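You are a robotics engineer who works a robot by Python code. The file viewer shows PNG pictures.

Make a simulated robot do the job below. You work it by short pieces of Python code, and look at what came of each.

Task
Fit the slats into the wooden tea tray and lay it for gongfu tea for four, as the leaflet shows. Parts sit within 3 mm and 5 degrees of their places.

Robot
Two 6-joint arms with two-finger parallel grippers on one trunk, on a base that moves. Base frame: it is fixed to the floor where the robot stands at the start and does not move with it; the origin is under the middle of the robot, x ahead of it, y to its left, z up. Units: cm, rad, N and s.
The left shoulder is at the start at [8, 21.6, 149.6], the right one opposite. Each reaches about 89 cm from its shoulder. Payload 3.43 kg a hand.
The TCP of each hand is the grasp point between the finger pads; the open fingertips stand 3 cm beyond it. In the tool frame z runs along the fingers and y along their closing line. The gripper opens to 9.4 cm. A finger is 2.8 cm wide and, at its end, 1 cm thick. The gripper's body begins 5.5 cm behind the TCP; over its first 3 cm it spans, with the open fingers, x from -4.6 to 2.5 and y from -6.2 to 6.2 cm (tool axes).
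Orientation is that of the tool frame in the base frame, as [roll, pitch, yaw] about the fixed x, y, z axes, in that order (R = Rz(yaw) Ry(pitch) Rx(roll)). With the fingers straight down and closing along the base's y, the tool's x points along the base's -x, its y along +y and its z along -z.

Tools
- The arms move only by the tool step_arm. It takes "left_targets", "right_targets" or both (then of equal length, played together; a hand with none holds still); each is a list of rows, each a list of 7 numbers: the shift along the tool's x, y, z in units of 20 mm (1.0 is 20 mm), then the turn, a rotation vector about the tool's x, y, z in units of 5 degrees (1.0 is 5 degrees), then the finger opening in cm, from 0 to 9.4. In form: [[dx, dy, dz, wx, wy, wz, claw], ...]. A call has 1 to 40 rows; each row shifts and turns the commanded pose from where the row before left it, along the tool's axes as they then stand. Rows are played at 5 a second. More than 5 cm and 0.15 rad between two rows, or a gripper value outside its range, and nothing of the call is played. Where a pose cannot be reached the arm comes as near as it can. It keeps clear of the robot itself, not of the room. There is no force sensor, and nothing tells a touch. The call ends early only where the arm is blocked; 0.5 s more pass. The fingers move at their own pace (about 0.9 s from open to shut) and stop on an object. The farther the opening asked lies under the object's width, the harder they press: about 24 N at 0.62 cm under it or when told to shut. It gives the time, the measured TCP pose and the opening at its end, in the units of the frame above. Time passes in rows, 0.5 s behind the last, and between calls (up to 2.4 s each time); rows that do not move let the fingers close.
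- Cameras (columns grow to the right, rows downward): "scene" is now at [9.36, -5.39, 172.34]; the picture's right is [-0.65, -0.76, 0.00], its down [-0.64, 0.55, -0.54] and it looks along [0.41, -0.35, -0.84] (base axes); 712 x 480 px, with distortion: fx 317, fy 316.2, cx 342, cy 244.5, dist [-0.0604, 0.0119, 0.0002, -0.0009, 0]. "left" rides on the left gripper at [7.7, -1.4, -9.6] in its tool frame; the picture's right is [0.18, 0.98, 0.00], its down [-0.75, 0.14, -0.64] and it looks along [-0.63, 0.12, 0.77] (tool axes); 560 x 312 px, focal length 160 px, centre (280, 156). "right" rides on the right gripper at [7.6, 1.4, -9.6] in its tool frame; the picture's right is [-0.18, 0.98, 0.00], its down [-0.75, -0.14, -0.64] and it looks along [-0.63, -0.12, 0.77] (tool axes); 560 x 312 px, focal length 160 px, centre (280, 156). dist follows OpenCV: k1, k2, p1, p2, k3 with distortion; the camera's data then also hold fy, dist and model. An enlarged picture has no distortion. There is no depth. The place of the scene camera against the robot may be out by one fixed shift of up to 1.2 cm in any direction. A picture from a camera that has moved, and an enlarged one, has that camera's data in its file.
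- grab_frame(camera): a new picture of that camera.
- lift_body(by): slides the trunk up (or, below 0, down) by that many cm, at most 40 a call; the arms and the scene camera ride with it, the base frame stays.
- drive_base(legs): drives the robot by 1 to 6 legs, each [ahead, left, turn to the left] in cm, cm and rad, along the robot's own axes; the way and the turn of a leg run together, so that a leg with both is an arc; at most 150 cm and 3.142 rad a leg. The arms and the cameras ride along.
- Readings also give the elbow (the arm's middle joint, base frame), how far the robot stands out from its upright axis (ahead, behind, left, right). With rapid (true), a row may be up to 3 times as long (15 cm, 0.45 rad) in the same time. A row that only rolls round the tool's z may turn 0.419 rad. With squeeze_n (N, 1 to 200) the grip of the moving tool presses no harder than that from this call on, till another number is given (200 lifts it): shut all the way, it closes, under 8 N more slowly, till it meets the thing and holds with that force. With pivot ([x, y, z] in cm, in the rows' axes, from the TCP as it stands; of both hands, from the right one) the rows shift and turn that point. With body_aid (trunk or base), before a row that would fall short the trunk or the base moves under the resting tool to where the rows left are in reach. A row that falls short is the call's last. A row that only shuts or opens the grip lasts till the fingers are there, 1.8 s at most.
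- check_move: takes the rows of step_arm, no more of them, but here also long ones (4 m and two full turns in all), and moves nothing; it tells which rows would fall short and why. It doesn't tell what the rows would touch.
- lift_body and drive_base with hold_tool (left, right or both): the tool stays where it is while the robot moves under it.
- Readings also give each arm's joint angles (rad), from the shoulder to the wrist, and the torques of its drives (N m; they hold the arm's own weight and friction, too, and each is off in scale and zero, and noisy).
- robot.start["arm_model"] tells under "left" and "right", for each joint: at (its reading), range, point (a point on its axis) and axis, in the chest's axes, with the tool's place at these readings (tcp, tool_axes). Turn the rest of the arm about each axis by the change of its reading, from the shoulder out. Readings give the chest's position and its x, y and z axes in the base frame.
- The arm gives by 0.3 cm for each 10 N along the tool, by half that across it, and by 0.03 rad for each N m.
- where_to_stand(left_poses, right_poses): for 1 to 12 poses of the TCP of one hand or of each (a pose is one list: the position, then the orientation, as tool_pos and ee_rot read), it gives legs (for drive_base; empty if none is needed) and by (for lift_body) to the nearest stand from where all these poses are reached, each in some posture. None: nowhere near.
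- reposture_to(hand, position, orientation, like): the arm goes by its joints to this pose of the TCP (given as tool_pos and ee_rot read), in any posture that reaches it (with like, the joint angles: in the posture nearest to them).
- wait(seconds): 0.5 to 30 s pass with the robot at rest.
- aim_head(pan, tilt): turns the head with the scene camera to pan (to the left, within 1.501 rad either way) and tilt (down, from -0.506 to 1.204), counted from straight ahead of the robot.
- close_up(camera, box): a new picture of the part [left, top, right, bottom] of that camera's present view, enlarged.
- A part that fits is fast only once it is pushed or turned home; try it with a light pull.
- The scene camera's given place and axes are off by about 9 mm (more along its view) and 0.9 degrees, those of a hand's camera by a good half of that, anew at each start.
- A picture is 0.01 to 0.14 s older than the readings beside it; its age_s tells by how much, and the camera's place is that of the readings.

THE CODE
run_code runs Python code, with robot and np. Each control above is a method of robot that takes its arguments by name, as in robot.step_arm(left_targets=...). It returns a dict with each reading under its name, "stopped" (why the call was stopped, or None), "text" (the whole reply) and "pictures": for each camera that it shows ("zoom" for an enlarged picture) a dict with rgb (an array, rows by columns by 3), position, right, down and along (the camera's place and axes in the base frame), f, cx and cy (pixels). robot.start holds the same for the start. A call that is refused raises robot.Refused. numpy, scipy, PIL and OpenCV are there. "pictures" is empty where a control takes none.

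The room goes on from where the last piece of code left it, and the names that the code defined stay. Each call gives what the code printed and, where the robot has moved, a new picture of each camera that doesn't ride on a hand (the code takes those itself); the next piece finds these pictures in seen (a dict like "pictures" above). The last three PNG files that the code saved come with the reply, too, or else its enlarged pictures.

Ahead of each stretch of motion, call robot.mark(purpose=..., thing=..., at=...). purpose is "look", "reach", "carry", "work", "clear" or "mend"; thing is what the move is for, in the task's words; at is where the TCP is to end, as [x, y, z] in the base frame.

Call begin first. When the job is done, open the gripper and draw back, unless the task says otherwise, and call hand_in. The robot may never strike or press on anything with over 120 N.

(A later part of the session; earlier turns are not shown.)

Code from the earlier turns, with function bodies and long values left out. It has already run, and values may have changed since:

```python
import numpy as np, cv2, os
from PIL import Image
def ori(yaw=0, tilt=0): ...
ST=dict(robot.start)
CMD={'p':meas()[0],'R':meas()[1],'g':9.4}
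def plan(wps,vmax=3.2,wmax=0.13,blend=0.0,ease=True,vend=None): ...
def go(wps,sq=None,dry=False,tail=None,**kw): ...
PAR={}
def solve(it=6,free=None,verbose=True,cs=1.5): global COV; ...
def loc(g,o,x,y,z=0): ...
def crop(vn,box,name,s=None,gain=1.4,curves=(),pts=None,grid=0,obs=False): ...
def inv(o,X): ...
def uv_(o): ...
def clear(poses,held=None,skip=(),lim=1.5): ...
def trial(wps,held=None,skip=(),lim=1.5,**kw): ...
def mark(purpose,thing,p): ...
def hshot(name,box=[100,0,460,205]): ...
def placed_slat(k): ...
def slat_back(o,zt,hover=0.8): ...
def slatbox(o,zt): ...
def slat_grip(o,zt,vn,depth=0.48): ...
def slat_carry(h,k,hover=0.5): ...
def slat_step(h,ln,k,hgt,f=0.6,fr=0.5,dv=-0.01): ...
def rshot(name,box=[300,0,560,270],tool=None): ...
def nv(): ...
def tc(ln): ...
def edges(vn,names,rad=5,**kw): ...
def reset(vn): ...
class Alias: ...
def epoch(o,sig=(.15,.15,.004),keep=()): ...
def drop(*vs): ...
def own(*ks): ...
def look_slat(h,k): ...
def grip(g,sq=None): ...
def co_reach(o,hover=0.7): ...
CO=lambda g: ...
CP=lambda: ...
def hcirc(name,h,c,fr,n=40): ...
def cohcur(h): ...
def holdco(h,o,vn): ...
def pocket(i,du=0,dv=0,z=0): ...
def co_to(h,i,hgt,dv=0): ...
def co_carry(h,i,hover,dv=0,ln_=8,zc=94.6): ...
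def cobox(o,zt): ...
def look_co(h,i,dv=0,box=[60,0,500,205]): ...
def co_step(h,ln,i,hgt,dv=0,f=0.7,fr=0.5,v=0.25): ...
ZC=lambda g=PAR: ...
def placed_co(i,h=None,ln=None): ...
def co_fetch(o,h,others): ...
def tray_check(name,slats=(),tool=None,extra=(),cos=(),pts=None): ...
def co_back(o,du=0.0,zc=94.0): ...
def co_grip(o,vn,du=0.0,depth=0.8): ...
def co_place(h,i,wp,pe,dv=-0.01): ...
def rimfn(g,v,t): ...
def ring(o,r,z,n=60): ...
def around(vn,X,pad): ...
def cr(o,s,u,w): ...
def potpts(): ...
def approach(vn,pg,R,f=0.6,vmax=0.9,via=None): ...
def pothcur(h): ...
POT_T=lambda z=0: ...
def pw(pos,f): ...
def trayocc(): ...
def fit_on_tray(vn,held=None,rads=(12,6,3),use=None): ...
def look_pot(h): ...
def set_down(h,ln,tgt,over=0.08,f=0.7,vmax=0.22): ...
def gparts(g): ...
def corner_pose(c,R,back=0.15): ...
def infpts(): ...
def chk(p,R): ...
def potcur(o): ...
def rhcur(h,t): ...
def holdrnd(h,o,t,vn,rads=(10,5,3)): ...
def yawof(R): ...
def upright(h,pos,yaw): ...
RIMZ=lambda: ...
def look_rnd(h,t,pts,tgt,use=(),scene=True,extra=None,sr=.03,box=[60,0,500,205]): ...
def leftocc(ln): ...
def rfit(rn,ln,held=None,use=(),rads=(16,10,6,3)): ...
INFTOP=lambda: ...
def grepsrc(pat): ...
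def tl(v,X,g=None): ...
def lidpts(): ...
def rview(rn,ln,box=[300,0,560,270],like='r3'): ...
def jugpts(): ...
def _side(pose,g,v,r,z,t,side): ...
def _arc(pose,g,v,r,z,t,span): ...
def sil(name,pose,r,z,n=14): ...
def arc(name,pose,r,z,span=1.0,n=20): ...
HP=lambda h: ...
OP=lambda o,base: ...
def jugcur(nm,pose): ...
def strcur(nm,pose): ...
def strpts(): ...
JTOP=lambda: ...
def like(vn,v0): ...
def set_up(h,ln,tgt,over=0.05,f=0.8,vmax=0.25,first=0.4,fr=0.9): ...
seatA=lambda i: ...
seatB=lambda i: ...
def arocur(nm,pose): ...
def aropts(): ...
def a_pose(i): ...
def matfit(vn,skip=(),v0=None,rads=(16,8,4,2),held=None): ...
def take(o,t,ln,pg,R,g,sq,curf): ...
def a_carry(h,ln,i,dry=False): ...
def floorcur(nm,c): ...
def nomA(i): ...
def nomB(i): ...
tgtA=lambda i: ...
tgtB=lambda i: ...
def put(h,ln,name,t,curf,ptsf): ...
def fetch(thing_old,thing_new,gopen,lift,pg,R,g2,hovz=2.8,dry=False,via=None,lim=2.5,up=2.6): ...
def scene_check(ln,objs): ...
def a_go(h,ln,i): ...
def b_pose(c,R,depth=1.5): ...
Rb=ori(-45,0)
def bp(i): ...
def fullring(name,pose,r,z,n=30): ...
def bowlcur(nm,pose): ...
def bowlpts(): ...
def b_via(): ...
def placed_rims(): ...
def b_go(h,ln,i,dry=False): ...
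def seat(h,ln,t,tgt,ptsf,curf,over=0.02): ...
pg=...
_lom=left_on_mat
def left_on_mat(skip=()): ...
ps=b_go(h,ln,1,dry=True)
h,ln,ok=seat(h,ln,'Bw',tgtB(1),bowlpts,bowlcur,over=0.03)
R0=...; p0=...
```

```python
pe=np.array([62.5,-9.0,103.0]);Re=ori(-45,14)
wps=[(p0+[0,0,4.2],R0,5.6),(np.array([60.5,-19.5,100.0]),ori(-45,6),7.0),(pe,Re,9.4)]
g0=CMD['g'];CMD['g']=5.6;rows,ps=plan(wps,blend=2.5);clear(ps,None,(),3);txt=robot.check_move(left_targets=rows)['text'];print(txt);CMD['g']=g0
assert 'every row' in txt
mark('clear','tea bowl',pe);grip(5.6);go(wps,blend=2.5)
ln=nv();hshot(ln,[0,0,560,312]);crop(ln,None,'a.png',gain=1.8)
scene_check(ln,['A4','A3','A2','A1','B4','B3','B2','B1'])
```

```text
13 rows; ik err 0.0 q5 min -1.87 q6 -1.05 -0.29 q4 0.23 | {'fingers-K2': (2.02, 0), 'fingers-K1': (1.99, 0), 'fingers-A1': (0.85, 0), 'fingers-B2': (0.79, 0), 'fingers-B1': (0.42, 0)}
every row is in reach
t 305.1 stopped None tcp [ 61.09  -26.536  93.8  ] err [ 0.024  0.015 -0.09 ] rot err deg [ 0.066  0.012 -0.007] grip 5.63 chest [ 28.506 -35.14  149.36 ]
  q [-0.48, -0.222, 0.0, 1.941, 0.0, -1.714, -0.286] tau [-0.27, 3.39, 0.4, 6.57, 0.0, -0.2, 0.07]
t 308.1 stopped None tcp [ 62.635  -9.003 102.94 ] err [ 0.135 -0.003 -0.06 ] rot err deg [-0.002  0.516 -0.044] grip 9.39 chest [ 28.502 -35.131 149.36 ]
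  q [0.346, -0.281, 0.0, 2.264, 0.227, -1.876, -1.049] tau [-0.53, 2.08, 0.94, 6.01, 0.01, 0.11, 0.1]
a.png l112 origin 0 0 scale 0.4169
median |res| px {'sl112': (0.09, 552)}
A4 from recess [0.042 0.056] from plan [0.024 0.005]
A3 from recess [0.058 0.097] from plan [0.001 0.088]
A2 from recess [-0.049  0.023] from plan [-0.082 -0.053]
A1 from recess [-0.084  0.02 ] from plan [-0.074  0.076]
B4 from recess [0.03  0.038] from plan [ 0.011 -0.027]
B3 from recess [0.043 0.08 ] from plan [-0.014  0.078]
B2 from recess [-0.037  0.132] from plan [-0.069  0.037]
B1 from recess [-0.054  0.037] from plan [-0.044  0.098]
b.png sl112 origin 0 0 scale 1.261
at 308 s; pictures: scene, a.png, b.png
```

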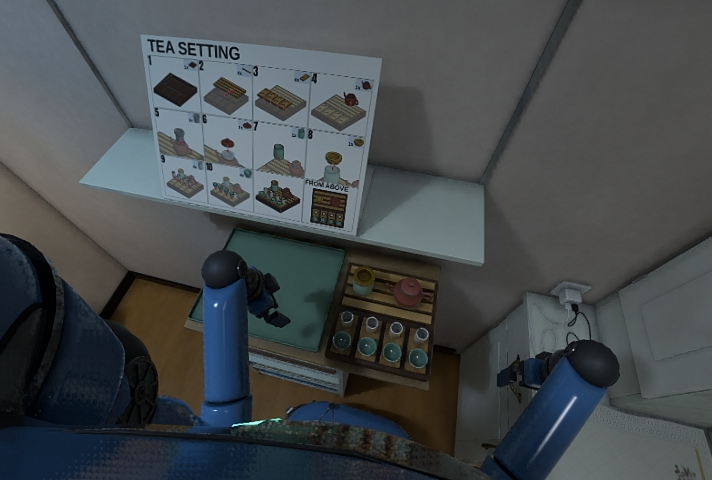

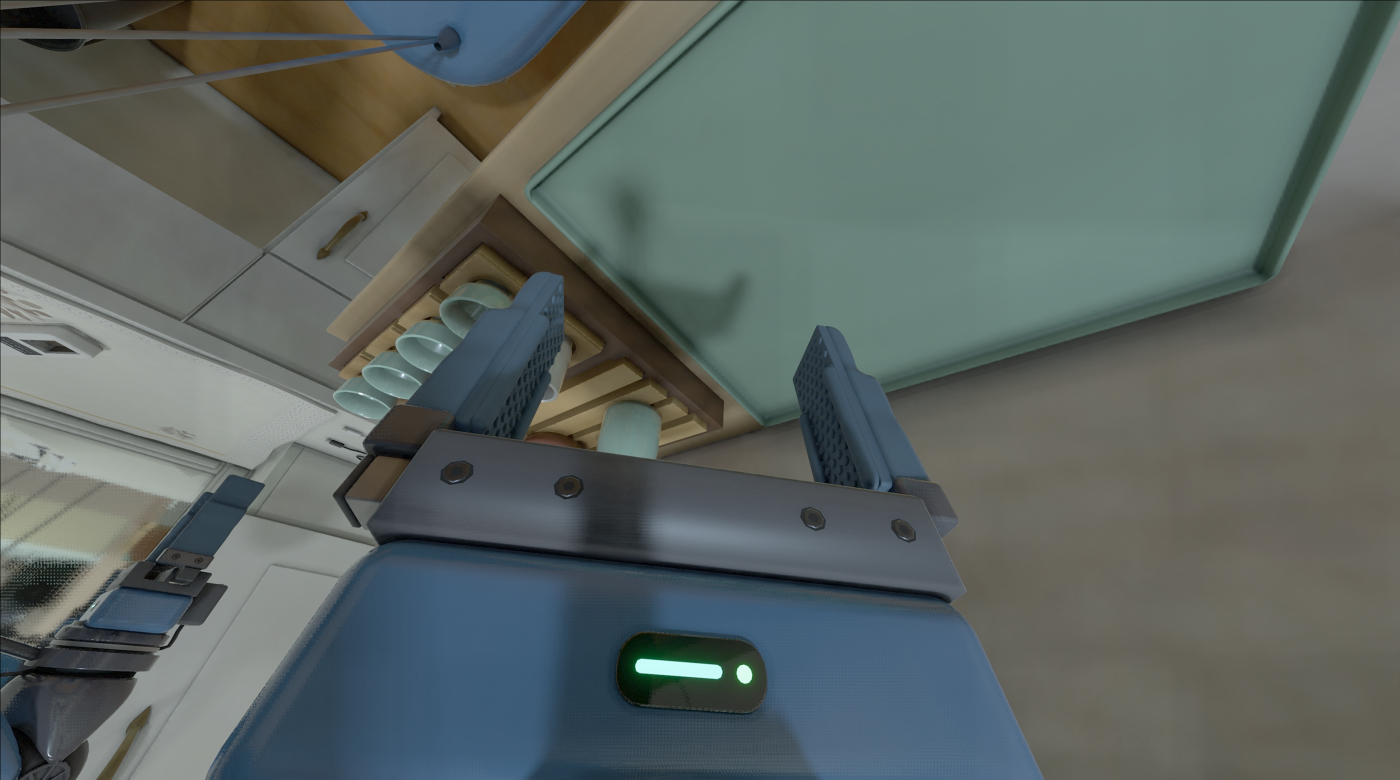

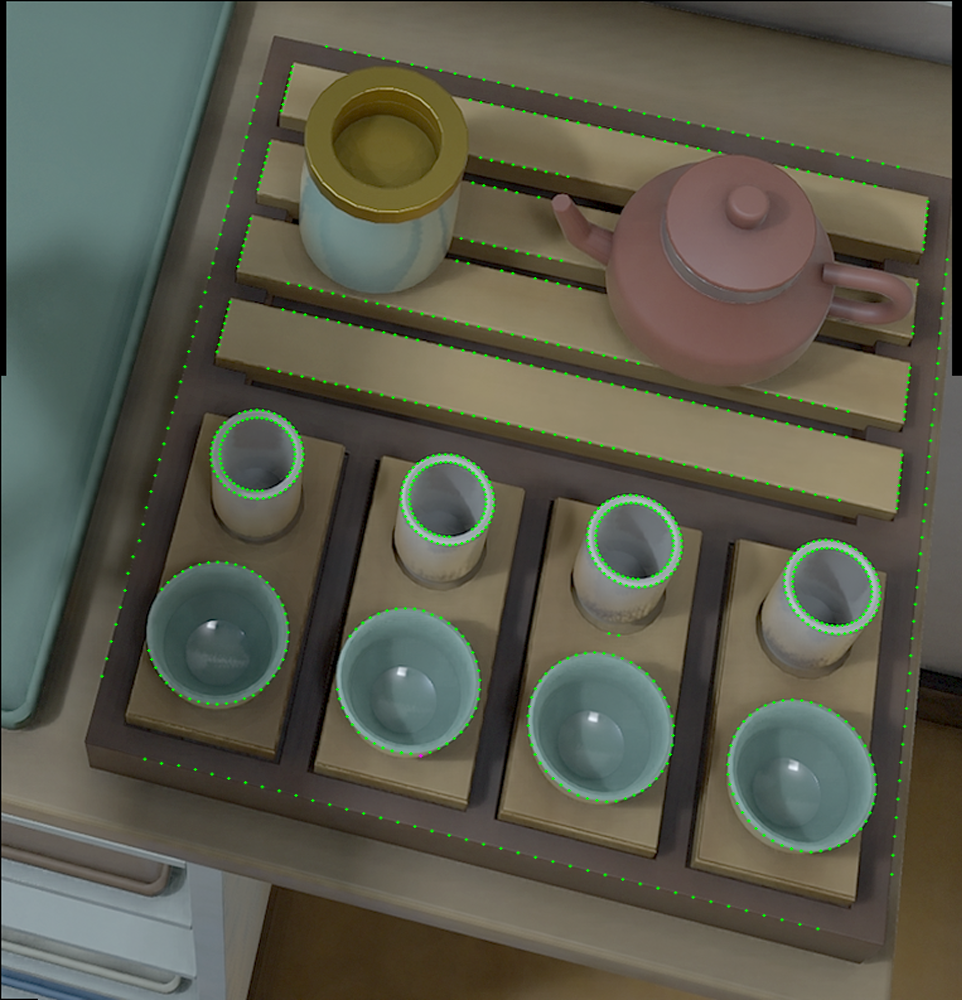

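```python
sn='s'+ln
fit_on_tray(sn,rads=(4,2))
for rad in (4,2):
    edges(sn,['str2.o','str2.i','str2.c','lid2.'],rad);edges(sn,['jug2.s','jug2.f'],rad,thr=.008);solve(3,free=own('str2','jug2','lid2'),verbose=False)
for o in ('pot2','inf2','lid2','jug2','str2'): print(o,inv('tray',np.r_[uv_(o),0])[:2])
print('pot yaw',{k:PAR[k] for k in PAR if k.startswith('pot2')},PAR['tray.a'],PAR['tray.b'],PAR['tray.w'])
z=robot.close_up(camera='scene',box=[300,183,356,233])['pictures']['zoom']['rgb'];print(z.shape)
Image.fromarray((255*(z/255.)**(1/1.6)).astype(np.uint8)).resize((z.shape[1]*2,z.shape[0]*2),Image.BICUBIC).save('a.png')
print({k:v for k,v in ST.items() if 'grip' in k})
```

```text
pot2 [ 6.458 -4.802]
inf2 [ 6.434 -4.826]
lid2 [ 6.475 -4.87 ]
jug2 [6.386 7.769]
str2 [6.442 7.729]
pot yaw {'pot2.u': np.float64(78.4174440429264), 'pot2.v': np.float64(-40.577384081157504), 'pot2.a': np.float64(1.5861698355449536)} 0.02286241143757705 14.205473906584617 13.514378424254188
(481, 712, 3)
{'left_grip_width': 9.39, 'right_grip_width': 9.4}
at 308 s; pictures: a.png
```

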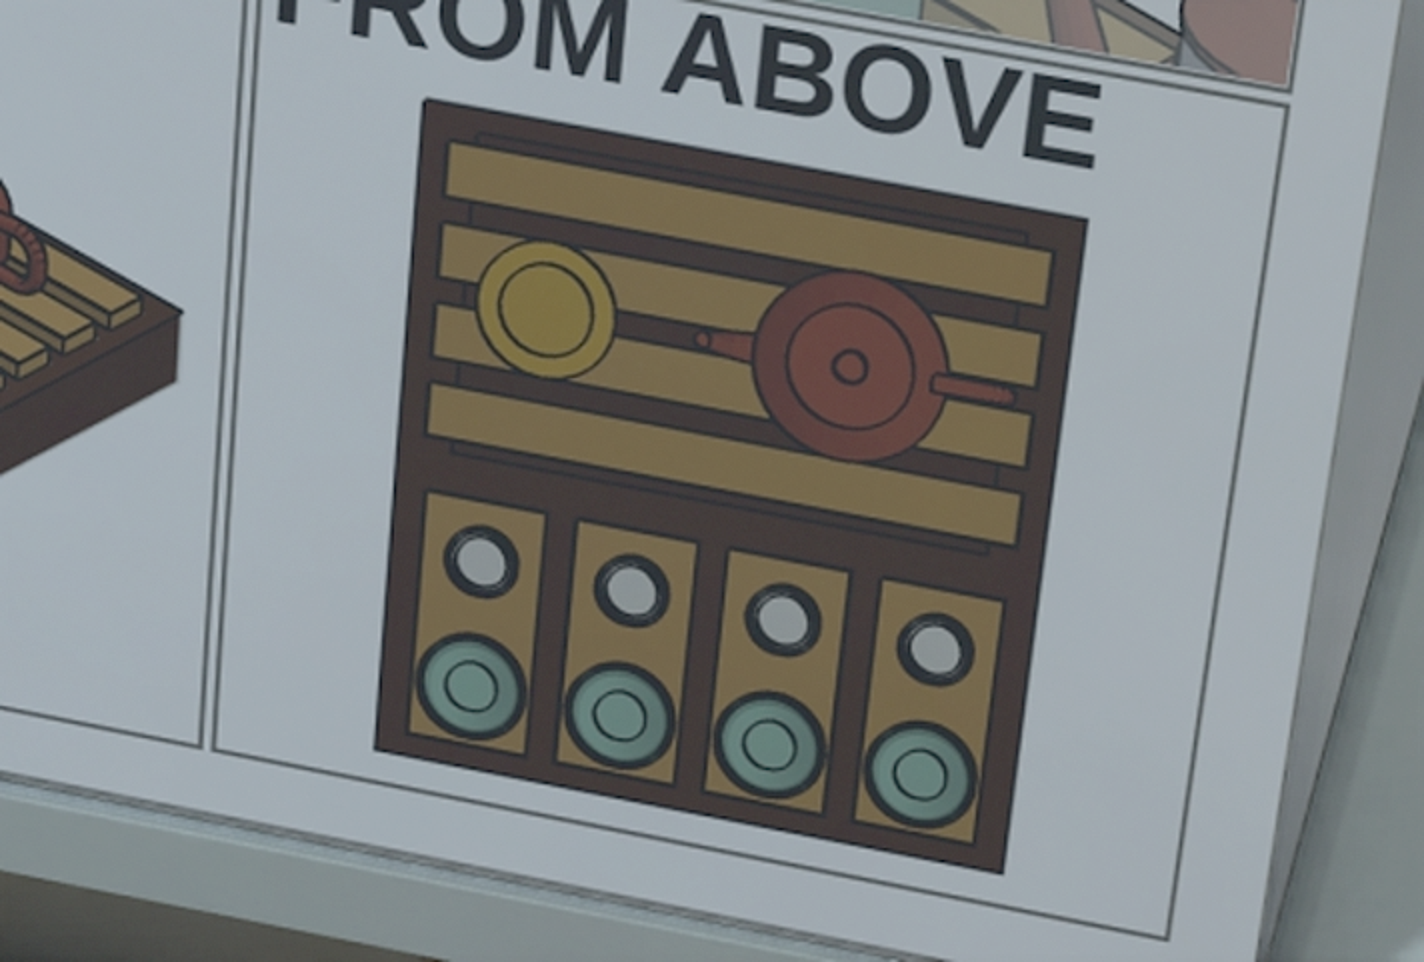

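```python
im=np.array(Image.open('a.png').convert('RGB'))
b,w=PAR['tray.b'],PAR['tray.w'];S_=34.
to=lambda q:np.stack([(w+1-np.asarray(q)[...,1])*S_,(b+1-np.asarray(q)[...,0])*S_],-1)
src=np.float32([[425.5,100],[1086.5,220],[1002.5,872],[376,748]]);dst=np.float32(to(np.array([[b,w],[b,-w],[-b,-w],[-b,w]])))
Hm=cv2.getPerspectiveTransform(src,dst);out=cv2.warpPerspective(im,Hm,(int((2*w+2)*S_),int((2*b+2)*S_)),flags=cv2.INTER_CUBIC)
def dot(Q,col=(0,255,0)):
    for q in to(np.array(Q)): cv2.circle(out,(int(q[0]*16),int(q[1]*16)),20,col,-1,cv2.LINE_AA,4)
tt=np.linspace(0,2*np.pi,36,endpoint=False)
for o,r in [('lid2',2.58),('lid2',.66),('str2',2.89),('str2',1.94)]+[(f'A{i}',1.55) for i in range(1,5)]+[(f'B{i}',2.35) for i in range(1,5)]:
    c=inv('tray',np.r_[uv_(o),0])[:2];dot(c+r*np.c_[np.cos(tt),np.sin(tt)])
for o,(hx,hy) in [(f'S{j}',(PAR['slat.W'],PAR['slat.L'])) for j in range(4)]+[(f'K{i}',(PAR['co.L'],PAR['co.W'])) for i in range(1,5)]:
    dot([inv('tray',loc(PAR,o,sx*hx,sy*hy,0))[:2] for sx in(-1,0,1) for sy in(-1,0,1) if sx or sy],(0,255,255))
c=inv('tray',np.r_[uv_('pot2'),0])[:2];a=PAR['pot2.a']-PAR['tray.a'];dot([c+s*np.array([np.cos(a),np.sin(a)]) for s in (6.07,-6.7)],(255,255,0));print(np.degrees(a)-90)
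Image.fromarray(out).save('b.png')
rview('r12',ln,box=[300,0,560,270]);crop('r12',None,'c.png',gain=1.9);
```

```text
-0.42908251717908286
c.png r12 origin 0 0 scale 0.6177
at 308 s; pictures: b.png, c.png
```

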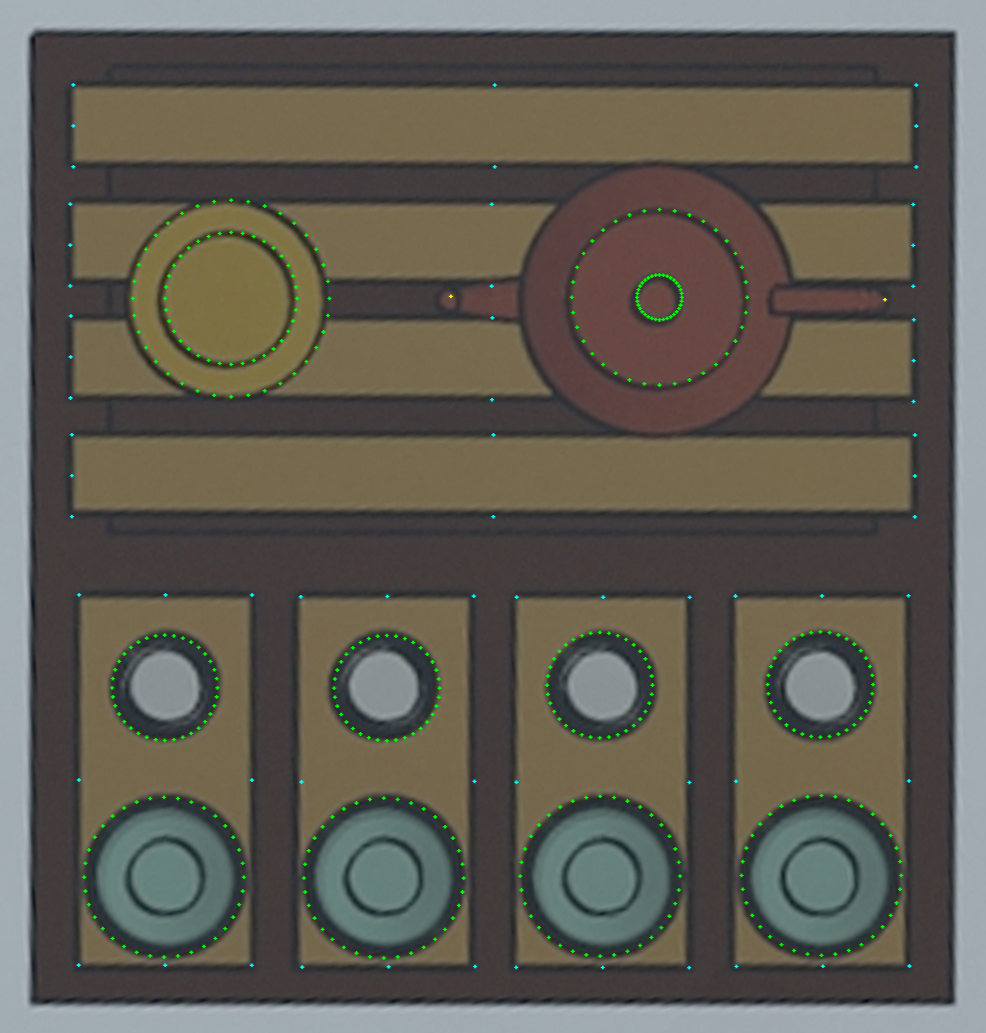

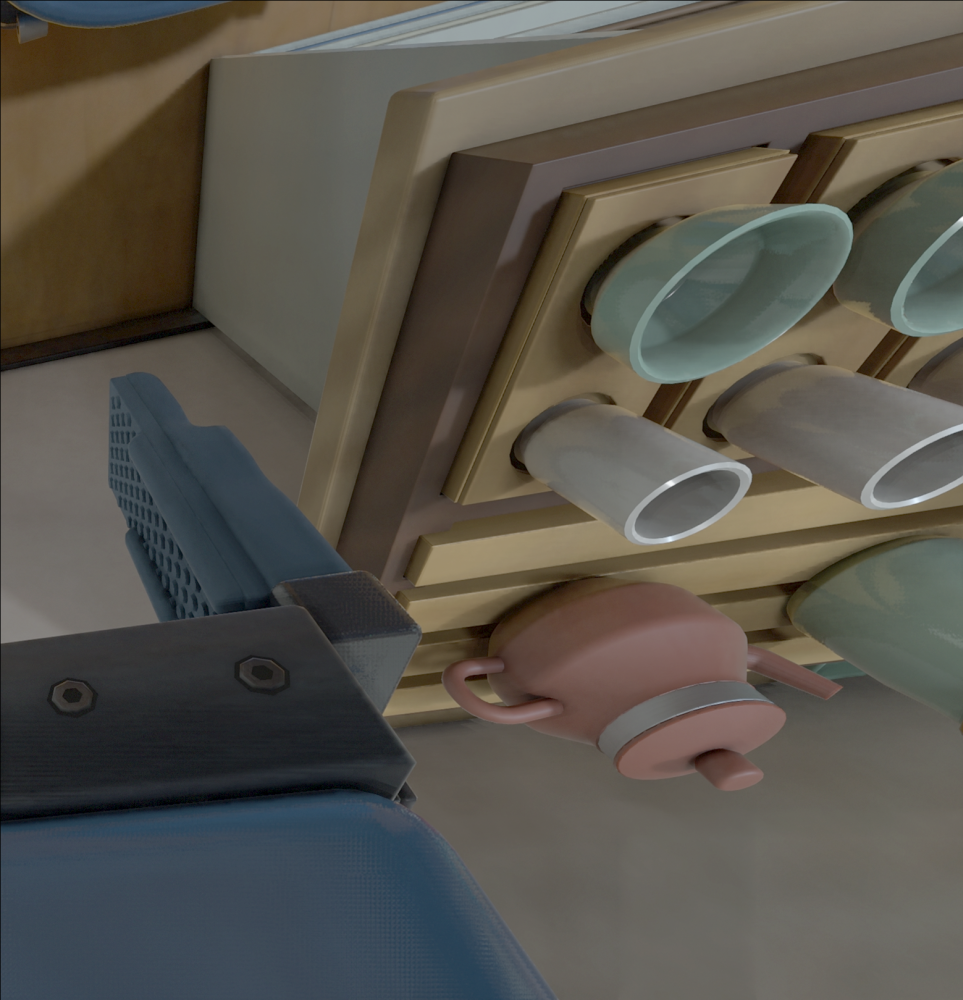

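Request:
hand_in()

```text
Handed in.
```

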